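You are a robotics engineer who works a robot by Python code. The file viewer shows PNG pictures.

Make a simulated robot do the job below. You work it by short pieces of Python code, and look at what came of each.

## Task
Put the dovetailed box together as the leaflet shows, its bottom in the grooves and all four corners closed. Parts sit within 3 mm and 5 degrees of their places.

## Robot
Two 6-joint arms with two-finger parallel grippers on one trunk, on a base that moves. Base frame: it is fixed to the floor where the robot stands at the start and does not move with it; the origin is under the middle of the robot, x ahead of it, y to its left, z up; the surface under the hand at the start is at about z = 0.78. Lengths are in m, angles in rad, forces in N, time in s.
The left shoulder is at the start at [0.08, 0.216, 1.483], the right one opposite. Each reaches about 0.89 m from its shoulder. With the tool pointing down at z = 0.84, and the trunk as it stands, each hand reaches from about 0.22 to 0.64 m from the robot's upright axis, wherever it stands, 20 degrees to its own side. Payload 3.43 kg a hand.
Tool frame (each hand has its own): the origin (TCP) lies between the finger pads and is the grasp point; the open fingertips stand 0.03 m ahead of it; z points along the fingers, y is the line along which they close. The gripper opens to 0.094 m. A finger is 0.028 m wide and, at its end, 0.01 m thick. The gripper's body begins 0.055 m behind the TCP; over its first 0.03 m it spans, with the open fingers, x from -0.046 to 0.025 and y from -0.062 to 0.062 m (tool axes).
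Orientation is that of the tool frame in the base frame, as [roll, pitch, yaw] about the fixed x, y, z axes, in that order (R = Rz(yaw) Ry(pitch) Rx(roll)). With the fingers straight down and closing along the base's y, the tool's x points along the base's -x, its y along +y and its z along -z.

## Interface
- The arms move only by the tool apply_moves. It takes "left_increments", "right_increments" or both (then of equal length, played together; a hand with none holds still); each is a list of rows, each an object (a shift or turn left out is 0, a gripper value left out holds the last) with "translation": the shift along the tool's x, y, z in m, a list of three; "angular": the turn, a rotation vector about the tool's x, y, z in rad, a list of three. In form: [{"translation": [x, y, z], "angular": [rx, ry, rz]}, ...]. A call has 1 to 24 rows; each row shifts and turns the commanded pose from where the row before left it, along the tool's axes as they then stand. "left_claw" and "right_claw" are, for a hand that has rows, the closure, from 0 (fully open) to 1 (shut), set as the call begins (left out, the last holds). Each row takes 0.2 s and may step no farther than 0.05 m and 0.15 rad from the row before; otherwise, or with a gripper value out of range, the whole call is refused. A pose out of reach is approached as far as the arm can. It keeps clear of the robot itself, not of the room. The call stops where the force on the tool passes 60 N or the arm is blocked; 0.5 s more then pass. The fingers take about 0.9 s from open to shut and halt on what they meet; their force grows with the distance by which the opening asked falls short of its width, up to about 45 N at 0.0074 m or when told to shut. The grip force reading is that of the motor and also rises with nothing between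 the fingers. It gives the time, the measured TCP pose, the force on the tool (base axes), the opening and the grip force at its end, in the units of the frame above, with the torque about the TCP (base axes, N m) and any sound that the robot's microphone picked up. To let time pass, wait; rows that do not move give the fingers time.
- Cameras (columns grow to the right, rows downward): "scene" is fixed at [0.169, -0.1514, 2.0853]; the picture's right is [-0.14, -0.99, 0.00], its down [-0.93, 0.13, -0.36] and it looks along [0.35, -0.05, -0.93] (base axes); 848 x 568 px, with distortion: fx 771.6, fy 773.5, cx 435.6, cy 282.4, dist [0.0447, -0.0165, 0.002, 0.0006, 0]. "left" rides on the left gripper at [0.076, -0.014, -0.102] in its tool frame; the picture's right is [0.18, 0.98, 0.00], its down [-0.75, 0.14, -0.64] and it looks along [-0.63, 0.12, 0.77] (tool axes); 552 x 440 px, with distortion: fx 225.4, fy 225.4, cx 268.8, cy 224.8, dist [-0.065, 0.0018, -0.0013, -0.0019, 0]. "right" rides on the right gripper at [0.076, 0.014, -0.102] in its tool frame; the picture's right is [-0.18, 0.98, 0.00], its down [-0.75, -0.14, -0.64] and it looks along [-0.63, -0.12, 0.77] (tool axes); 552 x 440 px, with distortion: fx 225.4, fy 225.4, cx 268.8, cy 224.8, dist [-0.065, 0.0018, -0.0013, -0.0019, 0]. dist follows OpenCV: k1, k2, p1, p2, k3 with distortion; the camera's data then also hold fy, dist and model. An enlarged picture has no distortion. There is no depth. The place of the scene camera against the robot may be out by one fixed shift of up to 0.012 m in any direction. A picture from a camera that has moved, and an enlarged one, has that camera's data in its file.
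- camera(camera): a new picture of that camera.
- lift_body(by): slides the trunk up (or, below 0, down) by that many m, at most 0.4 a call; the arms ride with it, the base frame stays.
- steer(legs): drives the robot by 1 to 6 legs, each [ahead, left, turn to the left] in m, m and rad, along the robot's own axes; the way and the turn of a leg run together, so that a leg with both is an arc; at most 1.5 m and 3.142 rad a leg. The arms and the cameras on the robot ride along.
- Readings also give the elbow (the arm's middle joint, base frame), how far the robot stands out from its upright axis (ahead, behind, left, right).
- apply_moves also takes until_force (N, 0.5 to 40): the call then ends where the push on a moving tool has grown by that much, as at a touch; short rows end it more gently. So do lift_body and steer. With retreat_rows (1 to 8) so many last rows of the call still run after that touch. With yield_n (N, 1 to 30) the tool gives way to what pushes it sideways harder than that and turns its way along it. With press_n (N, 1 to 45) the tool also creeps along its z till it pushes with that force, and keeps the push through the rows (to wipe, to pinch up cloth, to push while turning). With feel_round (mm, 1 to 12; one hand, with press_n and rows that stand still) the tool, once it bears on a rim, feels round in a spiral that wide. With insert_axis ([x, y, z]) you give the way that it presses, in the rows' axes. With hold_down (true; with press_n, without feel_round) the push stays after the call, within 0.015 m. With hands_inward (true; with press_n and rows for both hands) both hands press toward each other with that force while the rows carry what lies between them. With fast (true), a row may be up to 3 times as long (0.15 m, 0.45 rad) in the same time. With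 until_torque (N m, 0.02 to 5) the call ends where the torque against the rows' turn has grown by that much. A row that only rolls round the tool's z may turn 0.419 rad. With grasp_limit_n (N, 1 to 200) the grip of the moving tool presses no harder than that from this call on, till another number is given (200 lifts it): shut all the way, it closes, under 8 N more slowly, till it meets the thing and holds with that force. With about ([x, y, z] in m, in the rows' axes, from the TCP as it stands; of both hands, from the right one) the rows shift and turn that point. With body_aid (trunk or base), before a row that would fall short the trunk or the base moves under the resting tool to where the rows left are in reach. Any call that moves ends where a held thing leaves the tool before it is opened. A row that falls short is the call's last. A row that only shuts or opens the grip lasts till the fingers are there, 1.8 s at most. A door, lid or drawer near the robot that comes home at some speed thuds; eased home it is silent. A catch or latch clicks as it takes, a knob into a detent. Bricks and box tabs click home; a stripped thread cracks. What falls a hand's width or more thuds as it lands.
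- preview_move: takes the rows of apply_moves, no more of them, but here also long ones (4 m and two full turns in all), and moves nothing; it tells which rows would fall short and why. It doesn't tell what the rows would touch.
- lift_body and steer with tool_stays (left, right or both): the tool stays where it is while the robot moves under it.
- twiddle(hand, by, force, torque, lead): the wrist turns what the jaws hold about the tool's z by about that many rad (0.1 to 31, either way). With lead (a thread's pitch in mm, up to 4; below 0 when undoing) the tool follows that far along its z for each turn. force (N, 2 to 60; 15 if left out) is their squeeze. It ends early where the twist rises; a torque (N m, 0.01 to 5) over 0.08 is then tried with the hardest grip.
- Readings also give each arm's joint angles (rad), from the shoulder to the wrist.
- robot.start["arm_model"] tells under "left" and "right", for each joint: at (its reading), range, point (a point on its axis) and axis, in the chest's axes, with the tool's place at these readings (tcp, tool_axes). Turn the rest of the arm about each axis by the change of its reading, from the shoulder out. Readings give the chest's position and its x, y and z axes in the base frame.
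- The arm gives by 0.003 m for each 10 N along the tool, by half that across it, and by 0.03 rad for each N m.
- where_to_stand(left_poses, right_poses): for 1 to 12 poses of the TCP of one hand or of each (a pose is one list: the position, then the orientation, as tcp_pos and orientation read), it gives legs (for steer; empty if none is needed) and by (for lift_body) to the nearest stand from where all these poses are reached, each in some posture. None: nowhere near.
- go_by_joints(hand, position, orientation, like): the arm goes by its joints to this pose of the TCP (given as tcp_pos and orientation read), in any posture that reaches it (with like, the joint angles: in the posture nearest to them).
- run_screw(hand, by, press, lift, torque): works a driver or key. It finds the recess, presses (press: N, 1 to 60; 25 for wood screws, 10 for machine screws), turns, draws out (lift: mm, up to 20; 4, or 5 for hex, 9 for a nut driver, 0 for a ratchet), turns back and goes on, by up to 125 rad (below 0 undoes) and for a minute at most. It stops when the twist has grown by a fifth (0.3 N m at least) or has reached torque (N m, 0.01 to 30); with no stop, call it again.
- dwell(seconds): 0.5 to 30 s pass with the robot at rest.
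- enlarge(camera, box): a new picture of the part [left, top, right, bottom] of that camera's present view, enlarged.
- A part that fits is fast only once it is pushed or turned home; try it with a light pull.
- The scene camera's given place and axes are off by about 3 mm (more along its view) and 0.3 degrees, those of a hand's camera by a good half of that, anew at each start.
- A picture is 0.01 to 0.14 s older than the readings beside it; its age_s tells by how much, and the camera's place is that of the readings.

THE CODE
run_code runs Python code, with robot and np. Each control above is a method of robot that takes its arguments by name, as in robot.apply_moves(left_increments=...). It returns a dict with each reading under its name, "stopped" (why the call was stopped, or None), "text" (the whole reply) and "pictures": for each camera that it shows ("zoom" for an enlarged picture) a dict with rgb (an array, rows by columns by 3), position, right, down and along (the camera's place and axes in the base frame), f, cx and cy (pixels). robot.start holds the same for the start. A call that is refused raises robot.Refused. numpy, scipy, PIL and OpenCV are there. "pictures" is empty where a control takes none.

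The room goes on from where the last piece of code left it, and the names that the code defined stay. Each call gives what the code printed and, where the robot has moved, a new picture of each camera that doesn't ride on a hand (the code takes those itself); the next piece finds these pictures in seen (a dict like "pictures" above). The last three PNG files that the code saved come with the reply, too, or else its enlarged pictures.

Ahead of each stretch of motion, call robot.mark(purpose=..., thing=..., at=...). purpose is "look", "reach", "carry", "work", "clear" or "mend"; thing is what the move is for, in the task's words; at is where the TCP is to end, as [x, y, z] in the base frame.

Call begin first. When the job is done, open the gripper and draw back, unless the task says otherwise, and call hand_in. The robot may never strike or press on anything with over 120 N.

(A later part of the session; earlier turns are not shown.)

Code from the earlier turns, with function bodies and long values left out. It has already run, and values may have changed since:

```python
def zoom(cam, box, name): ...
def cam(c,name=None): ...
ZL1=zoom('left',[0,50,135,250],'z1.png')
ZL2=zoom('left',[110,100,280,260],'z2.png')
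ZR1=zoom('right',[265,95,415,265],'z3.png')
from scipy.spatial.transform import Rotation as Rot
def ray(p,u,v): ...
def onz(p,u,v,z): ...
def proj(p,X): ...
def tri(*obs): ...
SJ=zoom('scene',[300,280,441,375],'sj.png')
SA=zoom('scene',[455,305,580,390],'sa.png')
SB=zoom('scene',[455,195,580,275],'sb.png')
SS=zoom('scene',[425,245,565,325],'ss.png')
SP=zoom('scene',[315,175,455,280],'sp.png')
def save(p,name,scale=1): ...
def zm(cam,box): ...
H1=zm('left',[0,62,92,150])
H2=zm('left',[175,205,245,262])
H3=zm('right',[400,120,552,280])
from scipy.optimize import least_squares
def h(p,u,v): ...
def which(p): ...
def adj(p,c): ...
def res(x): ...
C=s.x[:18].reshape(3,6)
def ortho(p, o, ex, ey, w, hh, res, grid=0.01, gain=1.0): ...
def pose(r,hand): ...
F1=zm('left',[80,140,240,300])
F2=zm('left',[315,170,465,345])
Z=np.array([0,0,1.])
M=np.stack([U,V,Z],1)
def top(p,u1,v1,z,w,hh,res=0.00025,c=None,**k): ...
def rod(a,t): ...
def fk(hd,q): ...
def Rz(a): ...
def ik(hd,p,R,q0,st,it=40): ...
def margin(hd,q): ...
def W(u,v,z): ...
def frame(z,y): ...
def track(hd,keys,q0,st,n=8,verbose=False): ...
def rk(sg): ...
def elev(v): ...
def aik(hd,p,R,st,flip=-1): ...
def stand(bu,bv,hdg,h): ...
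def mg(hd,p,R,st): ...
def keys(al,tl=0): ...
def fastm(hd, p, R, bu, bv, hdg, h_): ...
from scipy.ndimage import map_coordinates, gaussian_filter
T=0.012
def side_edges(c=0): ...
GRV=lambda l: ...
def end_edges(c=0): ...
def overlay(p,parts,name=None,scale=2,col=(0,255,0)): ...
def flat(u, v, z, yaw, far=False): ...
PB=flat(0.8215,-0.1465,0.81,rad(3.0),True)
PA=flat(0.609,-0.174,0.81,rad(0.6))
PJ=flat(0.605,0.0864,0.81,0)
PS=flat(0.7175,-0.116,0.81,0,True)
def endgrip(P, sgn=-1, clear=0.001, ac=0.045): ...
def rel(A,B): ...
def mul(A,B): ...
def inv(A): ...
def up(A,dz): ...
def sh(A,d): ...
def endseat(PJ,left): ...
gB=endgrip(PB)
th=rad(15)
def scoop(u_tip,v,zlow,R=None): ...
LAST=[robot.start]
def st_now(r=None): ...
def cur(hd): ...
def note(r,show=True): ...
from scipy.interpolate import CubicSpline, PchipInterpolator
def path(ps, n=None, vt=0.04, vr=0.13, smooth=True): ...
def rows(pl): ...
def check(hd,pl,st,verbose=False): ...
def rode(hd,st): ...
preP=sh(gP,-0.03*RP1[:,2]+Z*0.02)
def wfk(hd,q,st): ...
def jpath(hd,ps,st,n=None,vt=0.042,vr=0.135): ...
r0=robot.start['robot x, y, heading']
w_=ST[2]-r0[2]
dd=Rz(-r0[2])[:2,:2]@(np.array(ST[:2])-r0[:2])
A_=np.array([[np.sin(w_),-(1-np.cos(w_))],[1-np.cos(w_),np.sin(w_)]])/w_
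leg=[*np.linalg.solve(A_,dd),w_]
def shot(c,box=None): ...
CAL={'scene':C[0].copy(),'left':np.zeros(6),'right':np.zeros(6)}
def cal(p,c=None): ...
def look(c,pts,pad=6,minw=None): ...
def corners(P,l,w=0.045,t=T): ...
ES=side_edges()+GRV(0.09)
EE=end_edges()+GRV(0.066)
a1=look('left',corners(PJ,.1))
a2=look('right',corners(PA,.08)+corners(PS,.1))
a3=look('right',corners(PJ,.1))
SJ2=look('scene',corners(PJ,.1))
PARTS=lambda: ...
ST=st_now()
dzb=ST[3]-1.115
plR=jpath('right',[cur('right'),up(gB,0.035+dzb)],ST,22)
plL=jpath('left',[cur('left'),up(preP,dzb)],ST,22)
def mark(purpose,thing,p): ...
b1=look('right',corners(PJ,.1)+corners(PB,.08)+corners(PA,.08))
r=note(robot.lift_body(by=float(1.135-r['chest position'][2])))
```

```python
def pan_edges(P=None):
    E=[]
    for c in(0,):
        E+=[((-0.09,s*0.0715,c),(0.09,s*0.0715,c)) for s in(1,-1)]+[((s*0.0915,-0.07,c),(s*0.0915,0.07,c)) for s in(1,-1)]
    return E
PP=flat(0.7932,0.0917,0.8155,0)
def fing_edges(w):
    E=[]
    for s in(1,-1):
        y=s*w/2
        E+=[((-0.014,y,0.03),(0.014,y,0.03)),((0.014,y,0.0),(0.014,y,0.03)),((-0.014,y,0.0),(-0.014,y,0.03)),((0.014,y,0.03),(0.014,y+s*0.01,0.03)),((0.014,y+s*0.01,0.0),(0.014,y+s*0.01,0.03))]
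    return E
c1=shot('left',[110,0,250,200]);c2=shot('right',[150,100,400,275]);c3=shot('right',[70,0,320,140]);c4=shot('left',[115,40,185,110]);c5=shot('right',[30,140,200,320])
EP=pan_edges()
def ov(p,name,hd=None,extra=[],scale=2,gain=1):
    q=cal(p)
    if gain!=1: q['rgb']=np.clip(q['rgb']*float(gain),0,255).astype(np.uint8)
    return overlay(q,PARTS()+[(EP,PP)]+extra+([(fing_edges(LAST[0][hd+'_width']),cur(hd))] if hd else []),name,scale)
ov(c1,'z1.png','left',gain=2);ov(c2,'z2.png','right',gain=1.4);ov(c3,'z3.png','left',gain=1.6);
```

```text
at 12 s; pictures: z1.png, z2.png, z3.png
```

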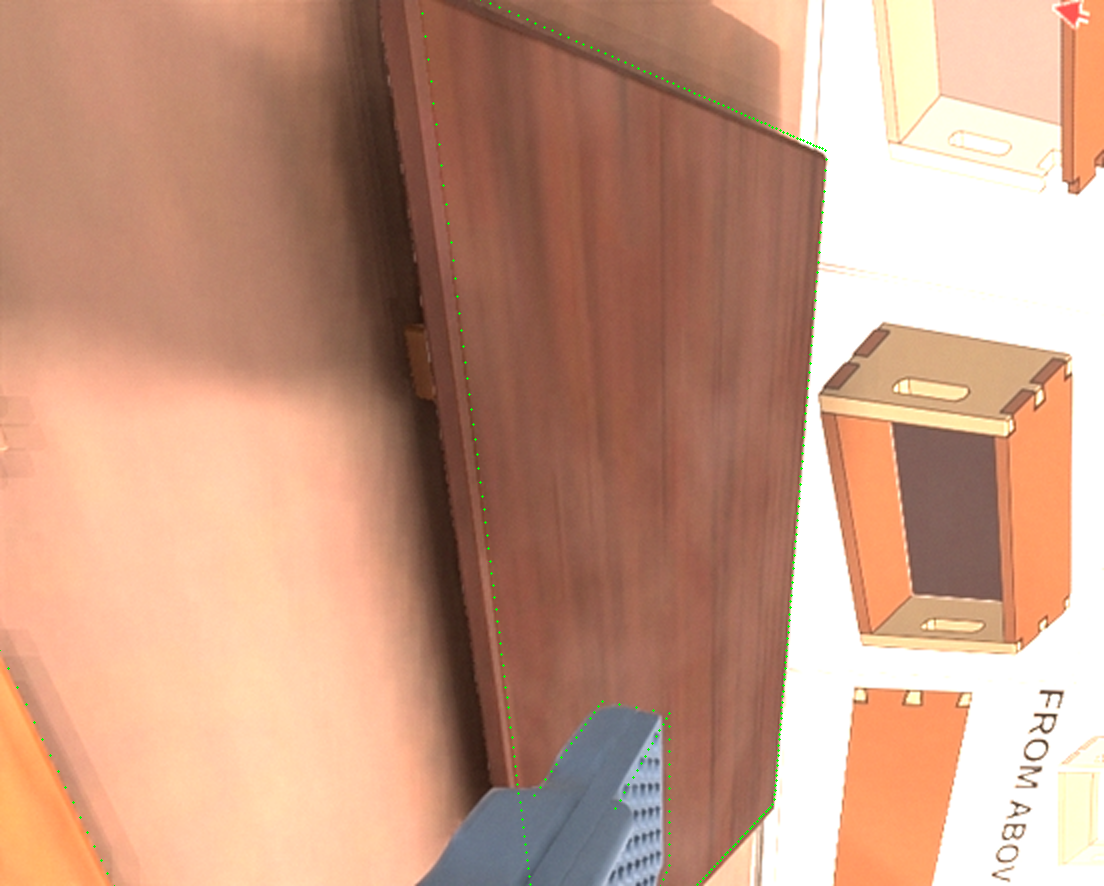

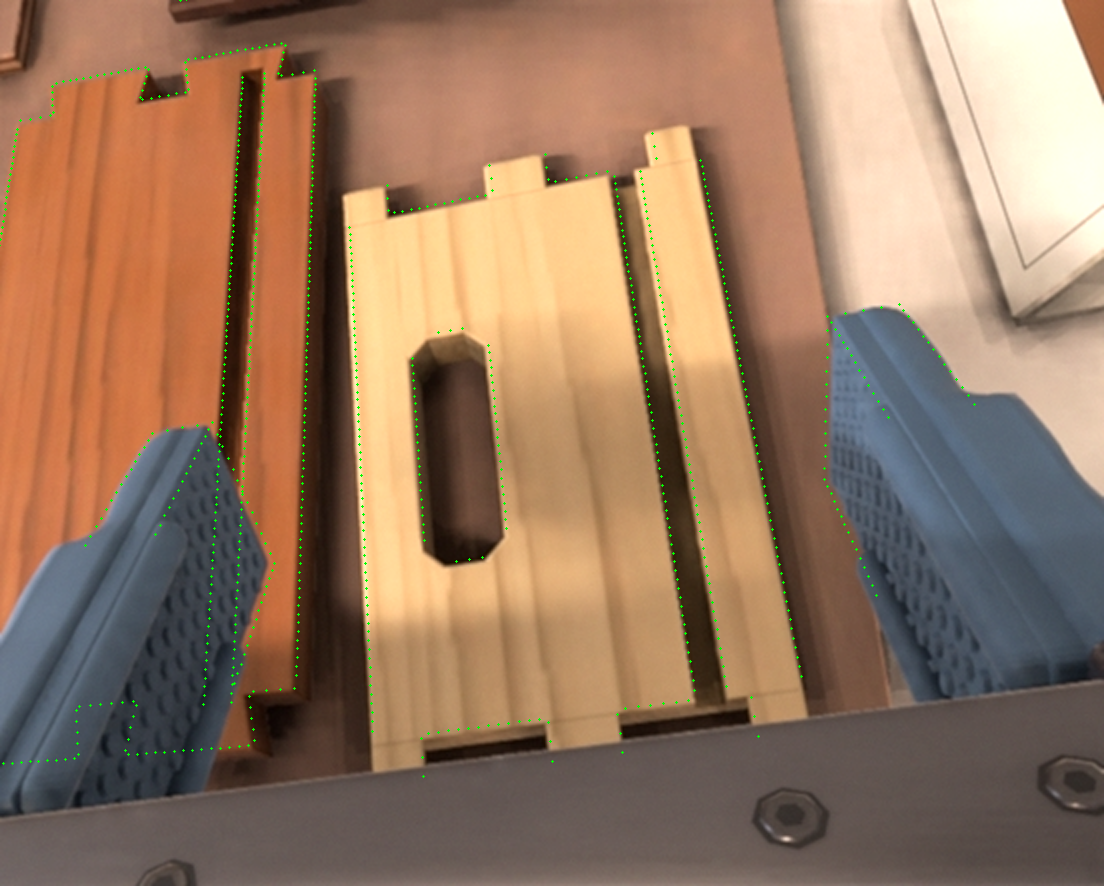

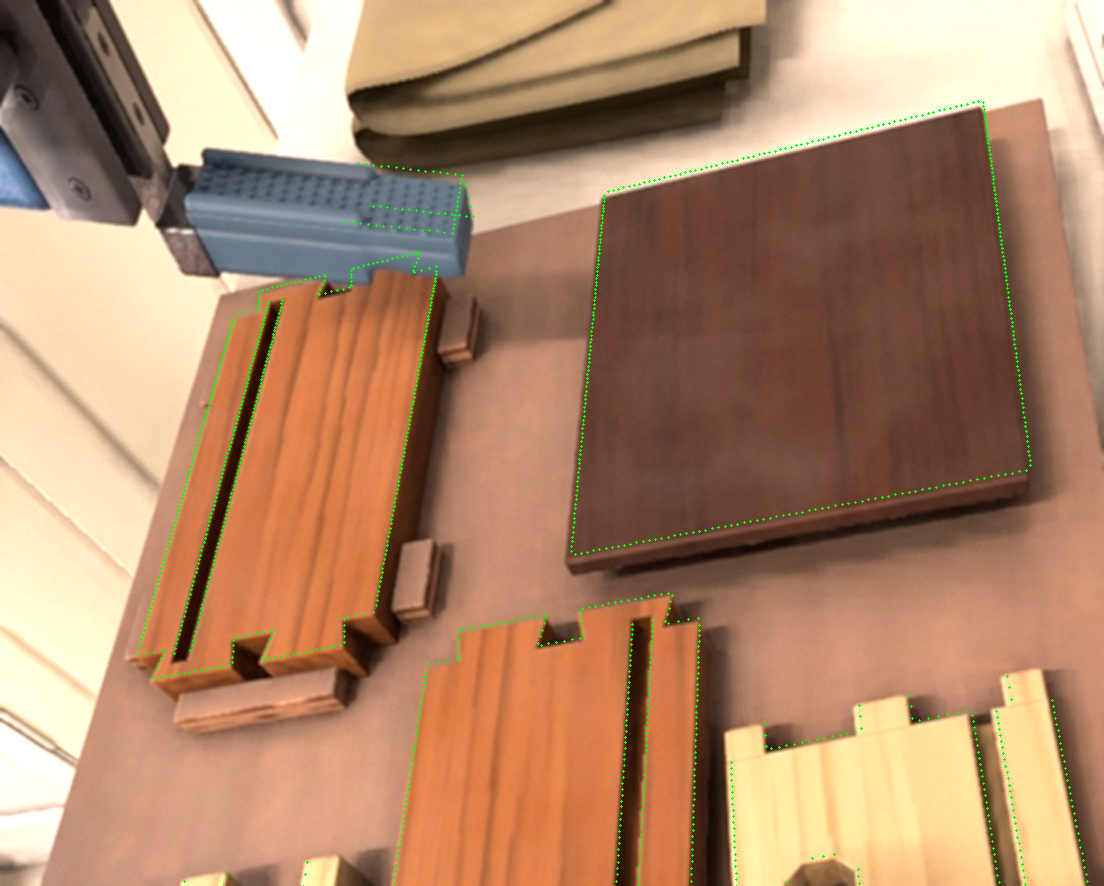

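```python
def samples(E,step=0.003):
    P=[];D=[]
    for a,b in E:
        a=np.array(a,float);b=np.array(b,float);n=max(2,int(np.linalg.norm(b-a)/step))
        for t in (np.arange(n)+.5)/n: P.append(a+(b-a)*t);D.append((b-a)/np.linalg.norm(b-a))
    return np.array(P),np.array(D)
def measure(q,P,D,rng=0.0015,wood=True,thr=0.035):
    # q: calibrated picture; returns index, measured pixel, normal, px per m
    if 'lg' not in q: q['lg']=gaussian_filter(np.log(q['rgb'].astype(float)+12),(0.9,0.9,0))
    lg=q['lg'];H,Wd=lg.shape[:2]
    dep=(P-q['position'])@q['along'];uv=proj(q,P);t=proj(q,P+D*1e-3)-uv;t/=np.linalg.norm(t,axis=1)[:,None]+1e-12
    nr=np.c_[-t[:,1],t[:,0]];sc=q['f']/np.maximum(dep,1e-3);out=[]
    for i in range(len(P)):
        k=max(2.5,rng*sc[i])
        if dep[i]<0.02 or not(k+4<uv[i,0]<Wd-k-4 and k+4<uv[i,1]<H-k-4): continue
        s=np.arange(-k-1,k+1.01,0.5);pts=uv[i]+s[:,None,None]*nr[i]+np.array([-2,-1,0,1,2])[None,:,None]*t[i]
        pr=np.stack([map_coordinates(lg[...,c],[pts[...,1],pts[...,0]],order=1).mean(1) for c in range(3)],1)
        if wood and (pr[:,0]-pr[:,2]).min()<0.10: continue
        g=np.linalg.norm(pr[2:]-pr[:-2],axis=1);j=g.argmax()
        if j==0 or j==len(g)-1 or g[j]<thr: continue
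        o=s[j+1]+0.25*(g[j-1]-g[j+1])/(g[j-1]-2*g[j]+g[j+1])
        out.append((i,*(uv[i]+o*nr[i]),*nr[i],sc[i]))
    return np.array(out).reshape(-1,6)
def bump(P,d):
    return P[0]+M@d[:3],Rot.from_rotvec(M@d[3:]).as_matrix()@P[1]
def bundle(pics,parts,iters=(0.002,0.0012,0.0008),fixcam=False):
    # parts: name->(edges,pose,zgroup)
    pn=list(parts);SM={n:samples(parts[n][0]) for n in pn};zg=sorted({parts[n][2] for n in pn})
    views={}
    for p in pics: views.setdefault((p['cam'],*np.round(p['position'],4)),len(views))
    vi=[views[(p['cam'],*np.round(p['position'],4))] for p in pics];cn=['scene','left','right']
    x=np.r_[np.concatenate([CAL[c] for c in cn]),np.zeros(6*len(views)+3*len(pn)+len(zg))];x0=x.copy()
    def un(x):
        cams=[adj(cal(p,x[6*cn.index(p['cam']):][:6]),x[18+6*v:][:6]) for p,v in zip(pics,vi)]
        k=18+6*len(views);ps={n:bump(parts[n][1],np.r_[x[k+3*i:][:2],x[k+3*len(pn)+zg.index(parts[n][2])],0,0,x[k+3*i+2]]) for i,n in enumerate(pn)}
        return cams,ps
    for p in pics:
        if 'lg' not in p: p['lg']=gaussian_filter(np.log(p['rgb'].astype(float)+12),(0.9,0.9,0))
    for rng in iters:
        cams,ps=un(x);ms=[]
        for j,q in enumerate(cams):
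            for n in pn:
                if n in pics[j].get('skip',()): continue
                P,D=SM[n];m_=measure(q,P@ps[n][1].T+ps[n][0],D@ps[n][1].T,rng)
                if len(m_)>5: ms.append((j,n,P[m_[:,0].astype(int)],m_))
        def f(x):
            cams,ps=un(x);r=[]
            for j,n,P,m_ in ms:
                e=((proj(cams[j],P@ps[n][1].T+ps[n][0])-m_[:,1:3])*m_[:,3:5]).sum(1)/np.hypot(0.7,m_[:,5]*0.00015)
                r.append(0.4*np.sign(e)*np.sqrt(np.log1p(e*e)))
            r+=[x[:3]/0.007,x[3:6]/0.004,x[6:9]/0.0012,x[9:12]/0.002,x[12:15]/0.0012,x[15:18]/0.002]
            if fixcam: r.append((x[:18]-x0[:18])/2e-4)
            for key,v in views.items():
                k=0.01 if key[0]=='scene' else 1
                r+=[x[18+6*v:][:3]/(0.0005*k),x[21+6*v:][:3]/(0.001*k)]
            r.append(x[18+6*len(views):]/0.02)
            return np.concatenate(r)
        s=least_squares(f,x,x_scale=1e-3,max_nfev=25);x=s.x
        print(rng,len(s.fun),np.sqrt(np.mean(s.fun**2)))
    cams,ps=un(x)
    print('views',np.round(1000*x[18:18+6*len(views)].reshape(-1,6),1))
    return {c:x[6*i:6*i+6] for i,c in enumerate(cn)},ps
def show(n,P): print(n,P[0]@M,'axes',P[1][:,0]@M,P[1][:,2]@M)
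PICS=[SJ,SJ2,SA,SB,SS,SP,ZL1,ZL2,H1,H2,ZR1,H3,a1,a2,a3,b1,c1,c2,c3,c5]
import time;t0=time.time()
CAL2,ps=bundle(PICS,{'J':(ES,PJ,0),'S':(ES,PS,0),'A':(EE,PA,0),'B':(EE,PB,0),'P':(EP,PP,1)},iters=(0.0025,0.0015,0.001))
print(CAL2,time.time()-t0)
for n in ps: show(n,ps[n])
```

```text
0.0025 8475 0.2566008473747473
0.0015 8642 0.2536164350429804
0.001 8658 0.244301026464172
views [[ 0.   0.   0.  -0.  -0.  -0. ]
 [ 0.3  0.3 -0.4  0.6  0.8  0.5]
 [-0.3  0.2 -0.1  0.2  1.1  0.1]
 [ 0.1 -0.8  0.1 -0.9 -0.1 -0.4]
 [ 0.1 -0.   0.6  0.7 -0.7  0.6]
 [-0.7  0.2 -0.4 -0.3  1.3  0.1]
 [-0.  -0.1  0.3 -0.3  0.1 -0.3]
 [ 0.6  0.2 -0.1  1.4 -0.6  0.1]]
{'scene': array([ 0.0099,  0.0047,  0.005 , -0.0054, -0.0002, -0.0072]), 'left': array([-0.0013, -0.0012,  0.0014,  0.0013,  0.0027, -0.0011]), 'right': array([0.    , 0.    , 0.0003, 0.0004, 0.0042, 0.0001])} 77.74556589126587
J [0.6051 0.0855 0.8094] axes [-0.0028 -1.      0.    ] [0. 0. 1.]
S [ 0.7169 -0.1165  0.8094] axes [0.0028 1.     0.    ] [0. 0. 1.]
A [ 0.6091 -0.1742  0.8094] axes [ 0.0112 -0.9999  0.    ] [0. 0. 1.]
B [ 0.8207 -0.1475  0.8094] axes [-0.059   0.9983  0.    ] [0. 0. 1.]
P [0.7917 0.0893 0.8151] axes [-0.0058 -1.      0.    ] [0. 0. 1.]
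at 12 s; pictures: none, as the robot has not moved
```

```python
CAL=CAL2;PJ,PS,PA,PB,PP=[ps[k] for k in 'JSABP']
ZM=PJ[0][2]-T
def panbox(t=0.006,ch=0.001):
    E=[]
    for c,i in((0,ch),(-ch,0),(-t+ch,0)):
        E+=[((-0.09,s*(0.0725-i),c),(0.09,s*(0.0725-i),c)) for s in(1,-1)]+[((s*(0.0925-i),-0.07,c),(s*(0.0925-i),0.07,c)) for s in(1,-1)]
    return E
q=cal(c4);q['rgb']=np.clip(q['rgb']*2.5,0,255).astype(np.uint8)
overlay(q,[(panbox(),PP)],'z1.png',2)
c6=shot('right',[180,55,260,110]);q=cal(c6);q['rgb']=np.clip(q['rgb']*2.2,0,255).astype(np.uint8)
overlay(q,[(panbox(),PP)],'z2.png',2)
ov(c2,'z3.png','right',gain=1.4);
```

```text
at 12 s; pictures: z1.png, z2.png, z3.png
```

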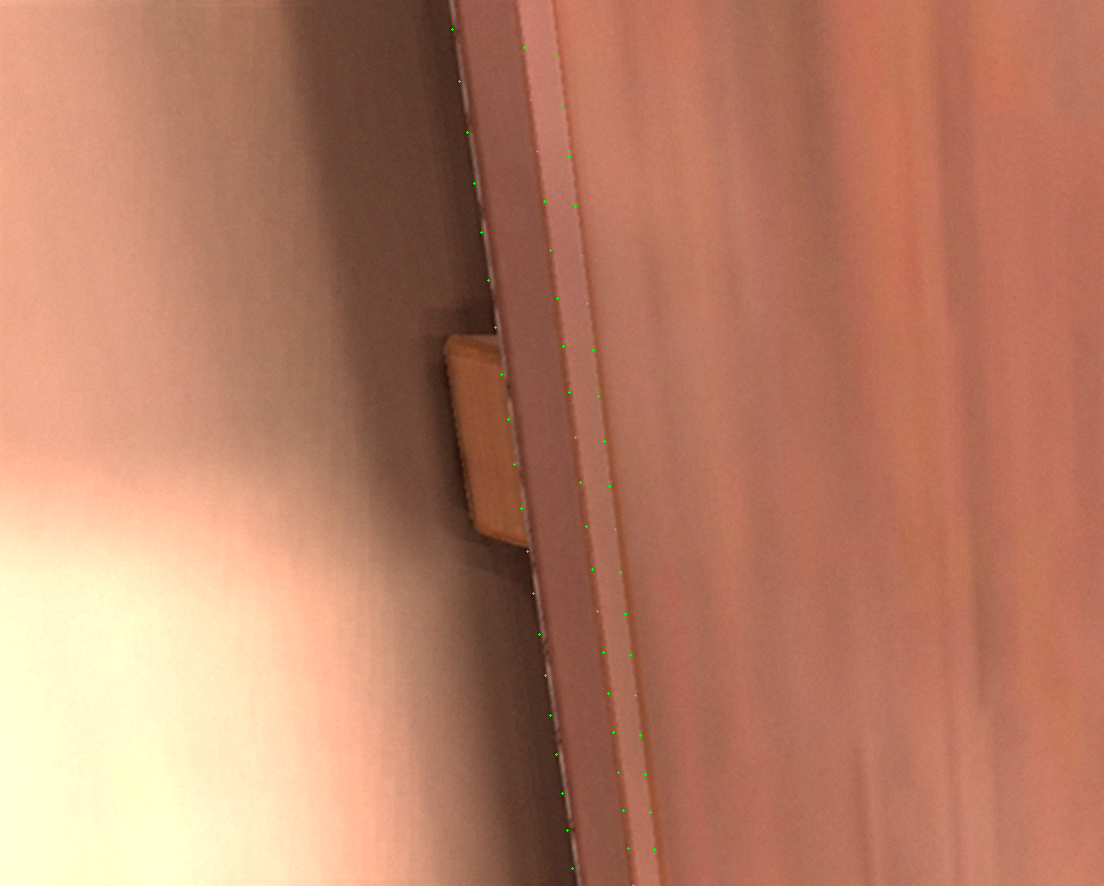

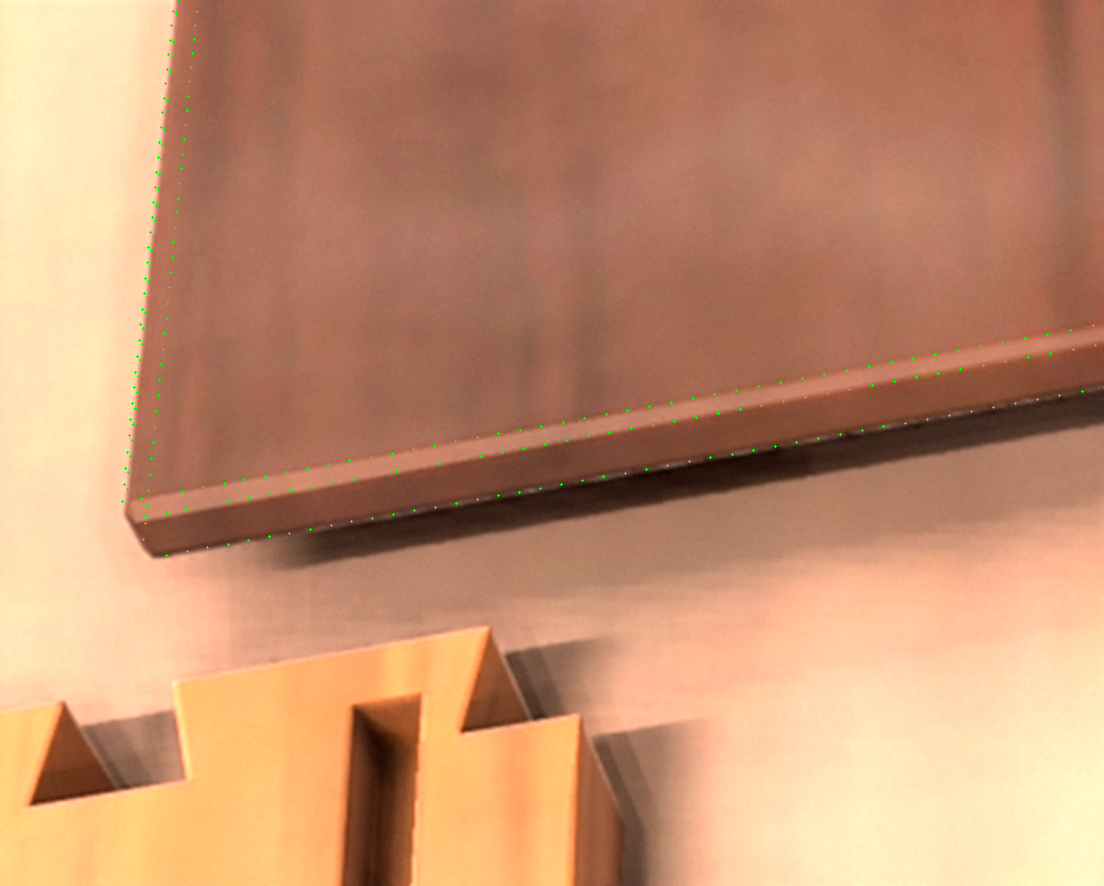

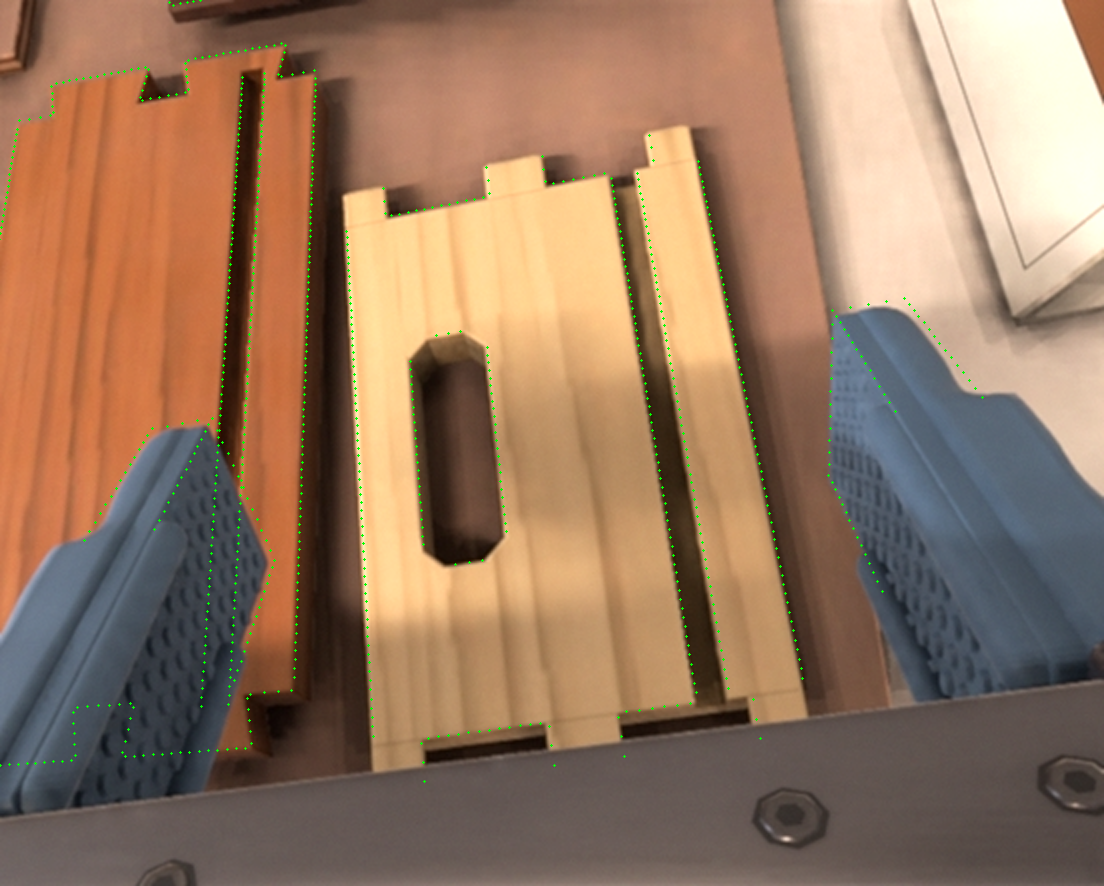

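```python
def go(left=None,right=None,n=None,joint=False,quiet=False,vt=0.04,vr=0.13,**kw):
    st=st_now();tg={h_:(t if isinstance(t,list) else [t]) for h_,t in(('left',left),('right',right)) if t is not None}
    mk=lambda h_,n:(jpath(h_,[cur(h_)]+tg[h_],st,n,vt,vr) if joint else path([cur(h_)]+tg[h_],n,vt,vr))
    if n is None: n=max(len(mk(h_,None))-1 for h_ in tg)
    pls={h_:mk(h_,n) for h_ in tg}
    r=note(robot.apply_moves(**{h_+'_increments':rows(pl) for h_,pl in pls.items()},**kw),not quiet)
    for h_ in tg:
        p,R=cur(h_);print('  err',h_,np.round(1000*(p-tg[h_][-1][0])@M,1),np.round(1000*Rot.from_matrix(R@tg[h_][-1][1].T).as_rotvec()@M,1))
    return r
Up=PP[1][:,1];RP1=frame(Up*np.cos(th)-Z*np.sin(th),Z)
edge=PP[0]-Up*0.0725;edge[2]=ZM+0.0117
def scoop_at(b): return edge+RP1[:,2]*b-RP1@[0,-0.047,0.03],RP1
gB=endgrip(PB)
check('left',path([cur('left'),scoop_at(-0.007)]),st_now());check('right',path([cur('right'),gB]),st_now())
mark('reach','bottom panel and far end board',scoop_at(-0.007)[0])
r=go(left=up(scoop_at(-0.007),0.001),right=up(gB,0.016),n=5)
d1=shot('left',[110,110,250,240]);d2=shot('right',[150,100,400,275]);d3=shot('right',[110,0,250,90])
ov(d1,'z1.png','left',gain=2);ov(d2,'z2.png','right',gain=1.4);ov(d3,'z3.png','left',gain=1.6);
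```

```text
left n 2 min margins [1.25 1.64 1.08 2.82 1.3  1.39] maxstep 0.08 end [-0.62  0.52  1.42  0.04 -0.63 -1.61]
right n 2 min margins [1.04 1.32 0.85 1.8  0.1  1.35] maxstep 0.08 end [ 0.83  0.84  0.89  1.03 -1.87  1.57]
t 13.1 stopped None chest z 1.1358
  left uvz [0.6963 0.089  0.8623] F [-0.  -0.3 -0.2] M [ 0.02  0.04 -0.04] w 0.0939 g 0.0 q [-0.62  0.52  0.    1.41  0.04 -0.62 -1.61]
  right uvz [ 0.825  -0.2108  0.8406] F [ 0.3 -0.7 -0.5] M [ 0.02  0.02 -0.05] w 0.0942 g 0.0 q [ 0.83  0.84  0.    0.94  1.04 -1.89  1.62]
   left joints allow a turn about the tool's z of [1.396, -4.538]
   right joints allow a turn about the tool's z of [1.396, -4.538]
  err left [ 0.7 -0.8 -2.8] [-10.    2.5  -0.3]
  err right [ 0.6 -0.4 -1.6] [-6.2 -2.3 -6.1]
at 13 s; pictures: scene, z1.png, z2.png, z3.png
```

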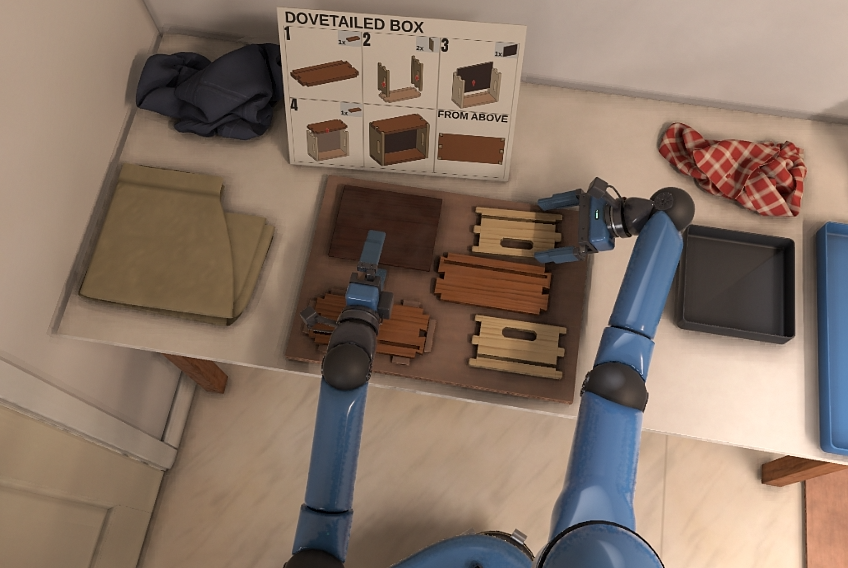

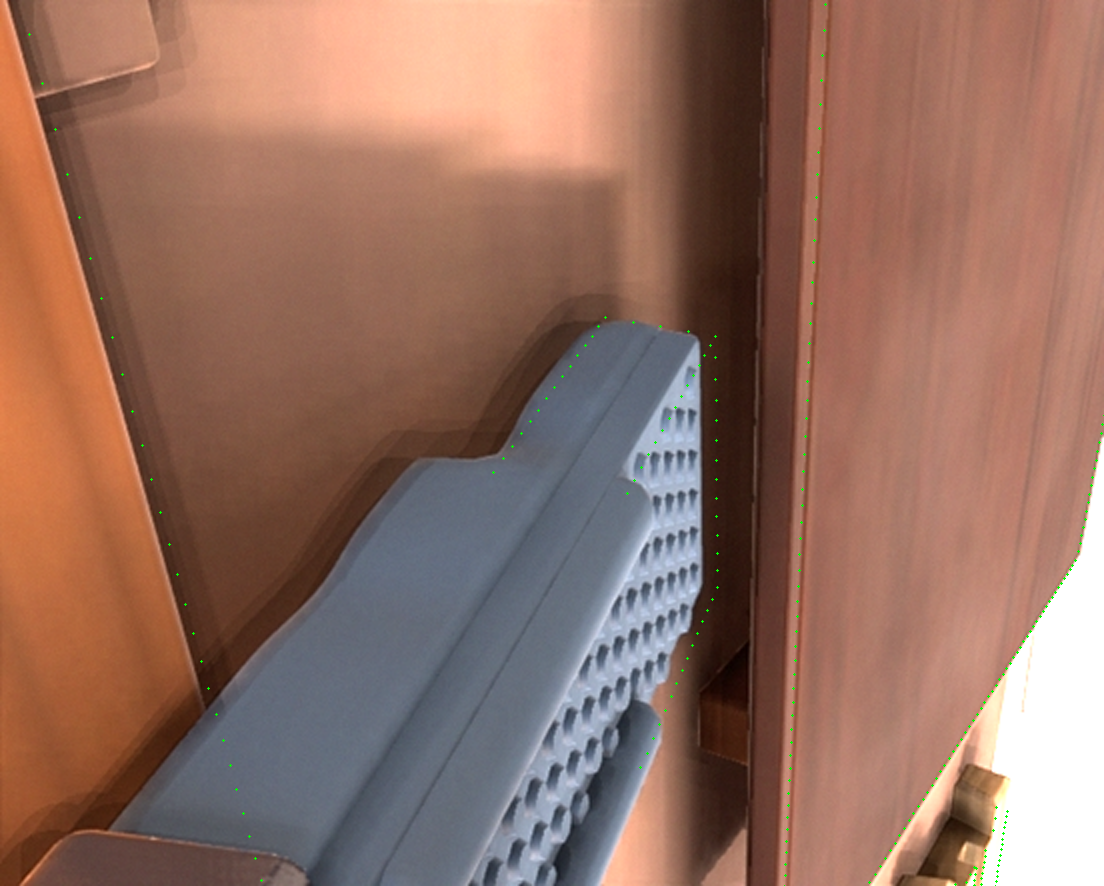

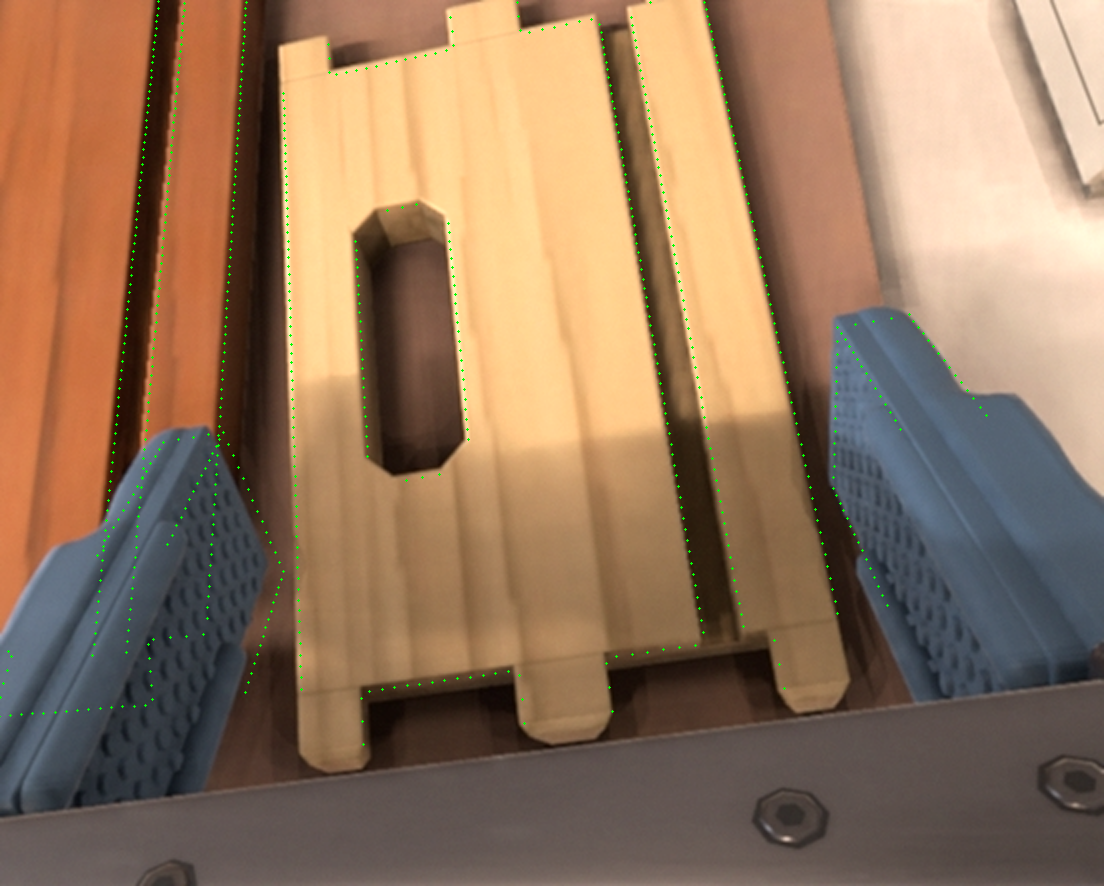

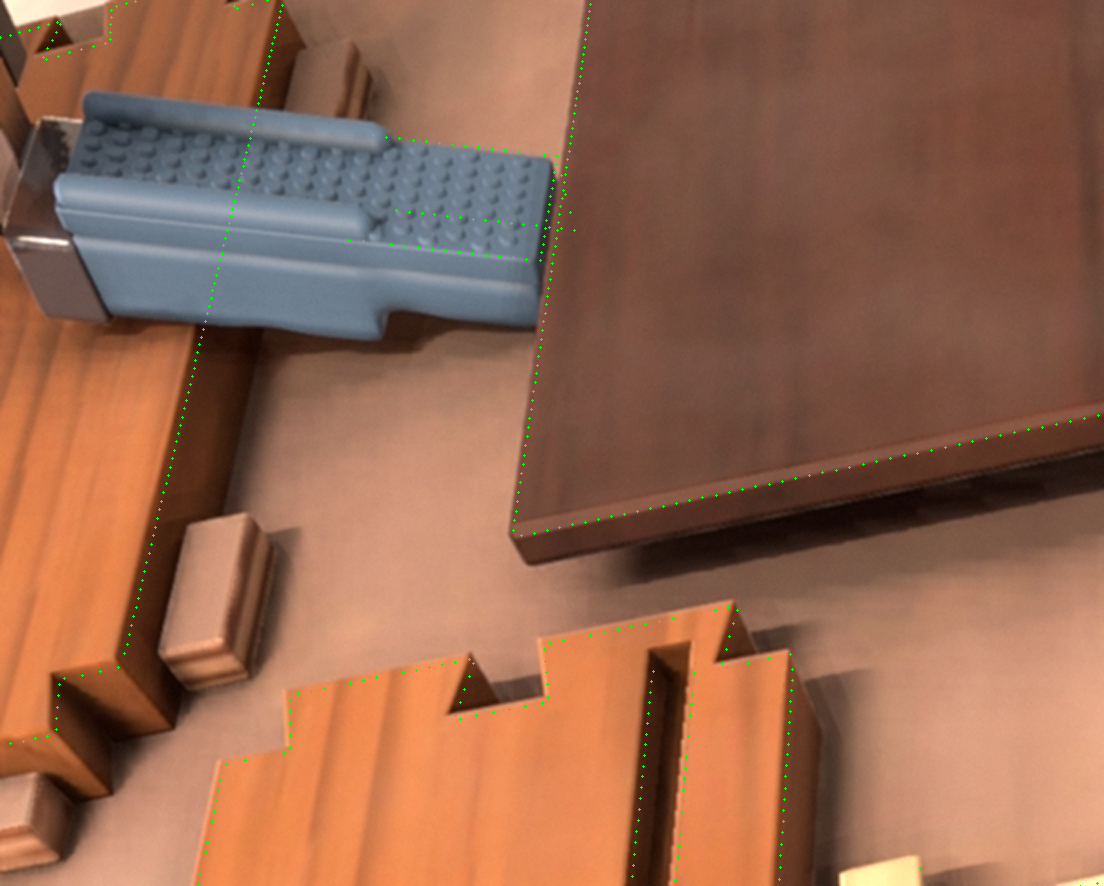

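```python
def campose(p): return p['position'],np.stack([p['right'],p['down'],p['along']],1)
MT={}
for hd,pl in(('left',[ZL1,a1,c1,d1]),('right',[ZR1,a2,b1,c2,d2])):
    rs=[rel(p['tool'],campose(p)) for p in pl];Rm=Rot.from_matrix([x[1] for x in rs]).mean().as_matrix()
    for x in rs: print(hd,np.round(1000*x[0],1),np.round(1000*Rot.from_matrix(x[1]@Rm.T).as_rotvec(),1))
    MT[hd]=(np.mean([x[0] for x in rs],0),Rm);print(MT[hd])
d1b=shot('left');print(d1b['position'],d1['position'])
```

```text
left [  76.8  -14.5 -101.2] [ 2.3 -0.7  0.8]
left [  76.1  -13.6 -102.9] [-0.5  1.4 -0.4]
left [  76.8  -16.9 -101. ] [-0.7 -1.  -2.7]
left [  77.5  -15.6 -103.3] [-1.1  0.2  2.3]
(array([ 0.0768, -0.0151, -0.1021]), array([[ 0.184 , -0.753 , -0.6318],
       [ 0.9829,  0.1405,  0.1188],
       [-0.0007, -0.6428,  0.766 ]]))
right [  74.9   15.1 -102.9] [-0.5 -0.4 -0.1]
right [  75.6   14.2 -102.5] [-0.5  1.9  1. ]
right [  74.6   16.1 -103.4] [-2.5  0.6 -0. ]
right [  75.9   13.6 -102.9] [ 1.7 -2.6 -0.3]
right [  78.1   12.8 -103. ] [ 1.8  0.5 -0.6]
(array([ 0.0758,  0.0144, -0.1029]), array([[-0.1842, -0.7534, -0.6312],
       [ 0.9829, -0.1411, -0.1184],
       [ 0.0002, -0.6422,  0.7665]]))
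[ 0.6159 -0.0166  0.8734] [ 0.6159 -0.0166  0.8734]
at 13 s; pictures: none, as the robot has not moved
```

```python
NOM={'left':(np.array([0.0763,-0.0142,-0.1022]),MT['left'][1]),'right':(np.array([0.0760,0.0142,-0.1024]),MT['right'][1])}
def mount(hd):
    c=CAL[hd];return NOM[hd][0]+c[:3],Rot.from_rotvec(c[3:]).as_matrix()@NOM[hd][1]
def setcam(p,P):
    q=dict(p);q['position']=P[0];q['right'],q['down'],q['along']=P[1].T;return q
qR=setcam(d2,mount('right'))
for uv in((207,427),(267,565),(836,316),(831,482)): print('R',onz(*h(qR,*uv),0.03))
for p,uvs in((F1,((781,108),(783,318))),(F2,((316,76),(245,232)))):
    for uv in uvs: print('L',onz(*h(setcam(p,mount('left')),*uv),0.03))
def localize(pl,parts,rngs=(0.002,0.0012,0.0007),sp=0.0007,sr=0.0015):
    # refine the pose of one hand camera (pictures pl of one stand) from known parts
    x=np.zeros(6);SM=[(samples(E,0.002),P) for E,P in parts]
    for p in pl:
        if 'lg' not in p: p['lg']=gaussian_filter(np.log(p['rgb'].astype(float)+12),(0.9,0.9,0))
    for rng in rngs:
        ms=[]
        for p in pl:
            for (P,D),Q in SM:
                X=P@Q[1].T+Q[0];m_=measure(adj(cal(p),x),X,D@Q[1].T,rng)
                if len(m_): ms.append((p,X[m_[:,0].astype(int)],m_))
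        def f(x):
            r=[x[:3]/sp,x[3:]/sr]
            for p,X,m_ in ms:
                e=((proj(adj(cal(p),x),X)-m_[:,1:3])*m_[:,3:5]).sum(1)/np.hypot(0.7,m_[:,5]*0.00015);r.append(0.4*np.sign(e)*np.sqrt(np.log1p(e*e)))
            return np.concatenate(r)
        s=least_squares(f,x,x_scale=1e-3);x=s.x
    print('  localize',np.round(1000*x,1),len(s.fun),round(np.sqrt(np.mean(s.fun**2)),2))
    return campose(adj(cal(pl[0]),x)),x
d4=shot('left',[0,0,200,250])
cR,_=localize([d2,d3],PARTS()+[(EP,PP)]);cL,_=localize([d1,d4],[(ES,PJ),(EP,PP)])
hR=mul(cR,inv(mount('right')));hL=mul(cL,inv(mount('left')))
print(hR[0]@M,cur('right')[0]@M,hL[0]@M,cur('left')[0]@M)
print('B grip in tool',rel(hR,gB)[0],Rot.from_matrix(rel(hR,gB)[1]).as_rotvec());print('edge in tool',rel(hL,(edge,RP1))[0],Rot.from_matrix(rel(hL,(edge,RP1))[1]).as_rotvec())
```

```text
R [ 0.0134 -0.0473  0.03  ]
R [-0.0138 -0.0476  0.03  ]
R [0.0137 0.0483 0.03  ]
R [-0.0146  0.0481  0.03  ]
L [ 0.013  -0.0469  0.03  ]
L [-0.016 -0.047  0.03 ]
L [0.0125 0.0496 0.03  ]
L [-0.0155  0.0499  0.03  ]
  localize [ 0.2 -0.6 -0.6 -0.2 -0.7 -0.3] 798 0.23
  localize [ 0.1  2.   1.3  1.9 -0.8  2.5] 300 0.32
[ 0.824  -0.2108  0.8421] [ 0.825  -0.2108  0.8406] [0.6945 0.0924 0.8623] [0.6963 0.089  0.8623]
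B grip in tool [-0.0132  0.0004  0.0088] [ 0.005   0.0058 -0.0005]
edge in tool [-0.0023 -0.0449  0.0377] [-0.0012 -0.0003  0.0059]
at 13 s; pictures: 061_zoom.png
```

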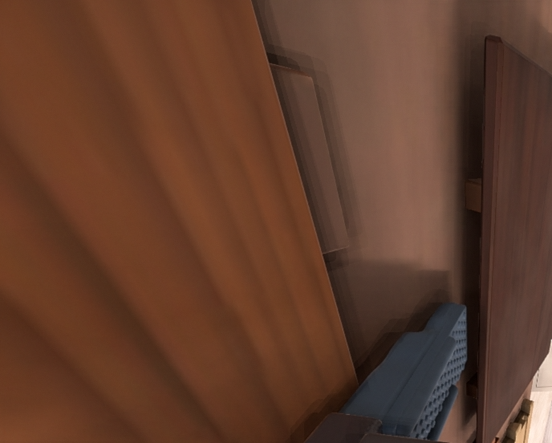

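```python
FOFF={'left':np.array([-0.0015,0.0014,0]),'right':np.array([-0.0003,0.0004,0])}
def mount(hd):
    c=CAL[hd];return NOM[hd][0]+c[:3]-FOFF[hd],Rot.from_rotvec(c[3:]).as_matrix()@NOM[hd][1]
I4=(np.zeros(3),np.eye(3))
def step(left=None,right=None,n=None,pad=0,quiet=False,**kw):
    # left/right: relative target pose(s) in the tool frame
    tg={h_:(t if isinstance(t,list) else [t]) for h_,t in(('left',left),('right',right)) if t is not None}
    if n is None: n=max(len(path([I4]+t))-1 for t in tg.values())
    inc={h_+'_increments':rows(path([I4]+t,n))+[{'translation':[0,0,0]}]*pad for h_,t in tg.items()}
    return note(robot.apply_moves(**inc,**kw),not quiet)
hR=mul(cR,inv(mount('right')));hL=mul(cL,inv(mount('left')))
dL=(np.array([0,0.0003,0.0175]),Rot.from_rotvec([0,0,0.006]).as_matrix());dR=rel(hR,gB);print(dR[0])
mark('reach','bottom panel and far end board',mul(hL,dL)[0])
r=step(left=dL,right=dR,n=5,until_force=4)
e1=shot('left',[110,110,250,240]);e2=shot('right',[150,100,400,275]);e3=shot('right',[110,0,250,90])
ov(e1,'z1.png',gain=2);ov(e2,'z2.png',gain=1.4);ov(e3,'z3.png',gain=1.6);
```

```text
[-0.0129 -0.      0.0088]
t 14.5 stopped stopped in row 5 (left hand): the force on the tool changed by as much as was asked; the commanded pose now lies on the row's line, as far along as the tool got chest z 1.1359
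  left uvz [0.7036 0.0891 0.8605] F [-0.5  0.4  0.2] M [ 0.02 -0.    0.  ] w 0.0938 g 0.1 q [-0.62  0.54  0.    1.36  0.04 -0.59 -1.61]
  right uvz [ 0.8244 -0.211   0.8333] F [ 0.   0.9 -0.1] M [-0.02  0.04 -0.02] w 0.0942 g 0.1 q [ 0.83  0.84  0.    0.9   1.04 -1.88  1.59]
   left joints allow a turn about the tool's z of [1.396, -4.538]
   right joints allow a turn about the tool's z of [1.396, -4.538]
   stopped in row 5 (left hand) the force on the tool changed by as much as was asked; the commanded pose now lies on the row's line, as far along as the tool got
at 15 s; pictures: scene, z1.png, z2.png, z3.png
```

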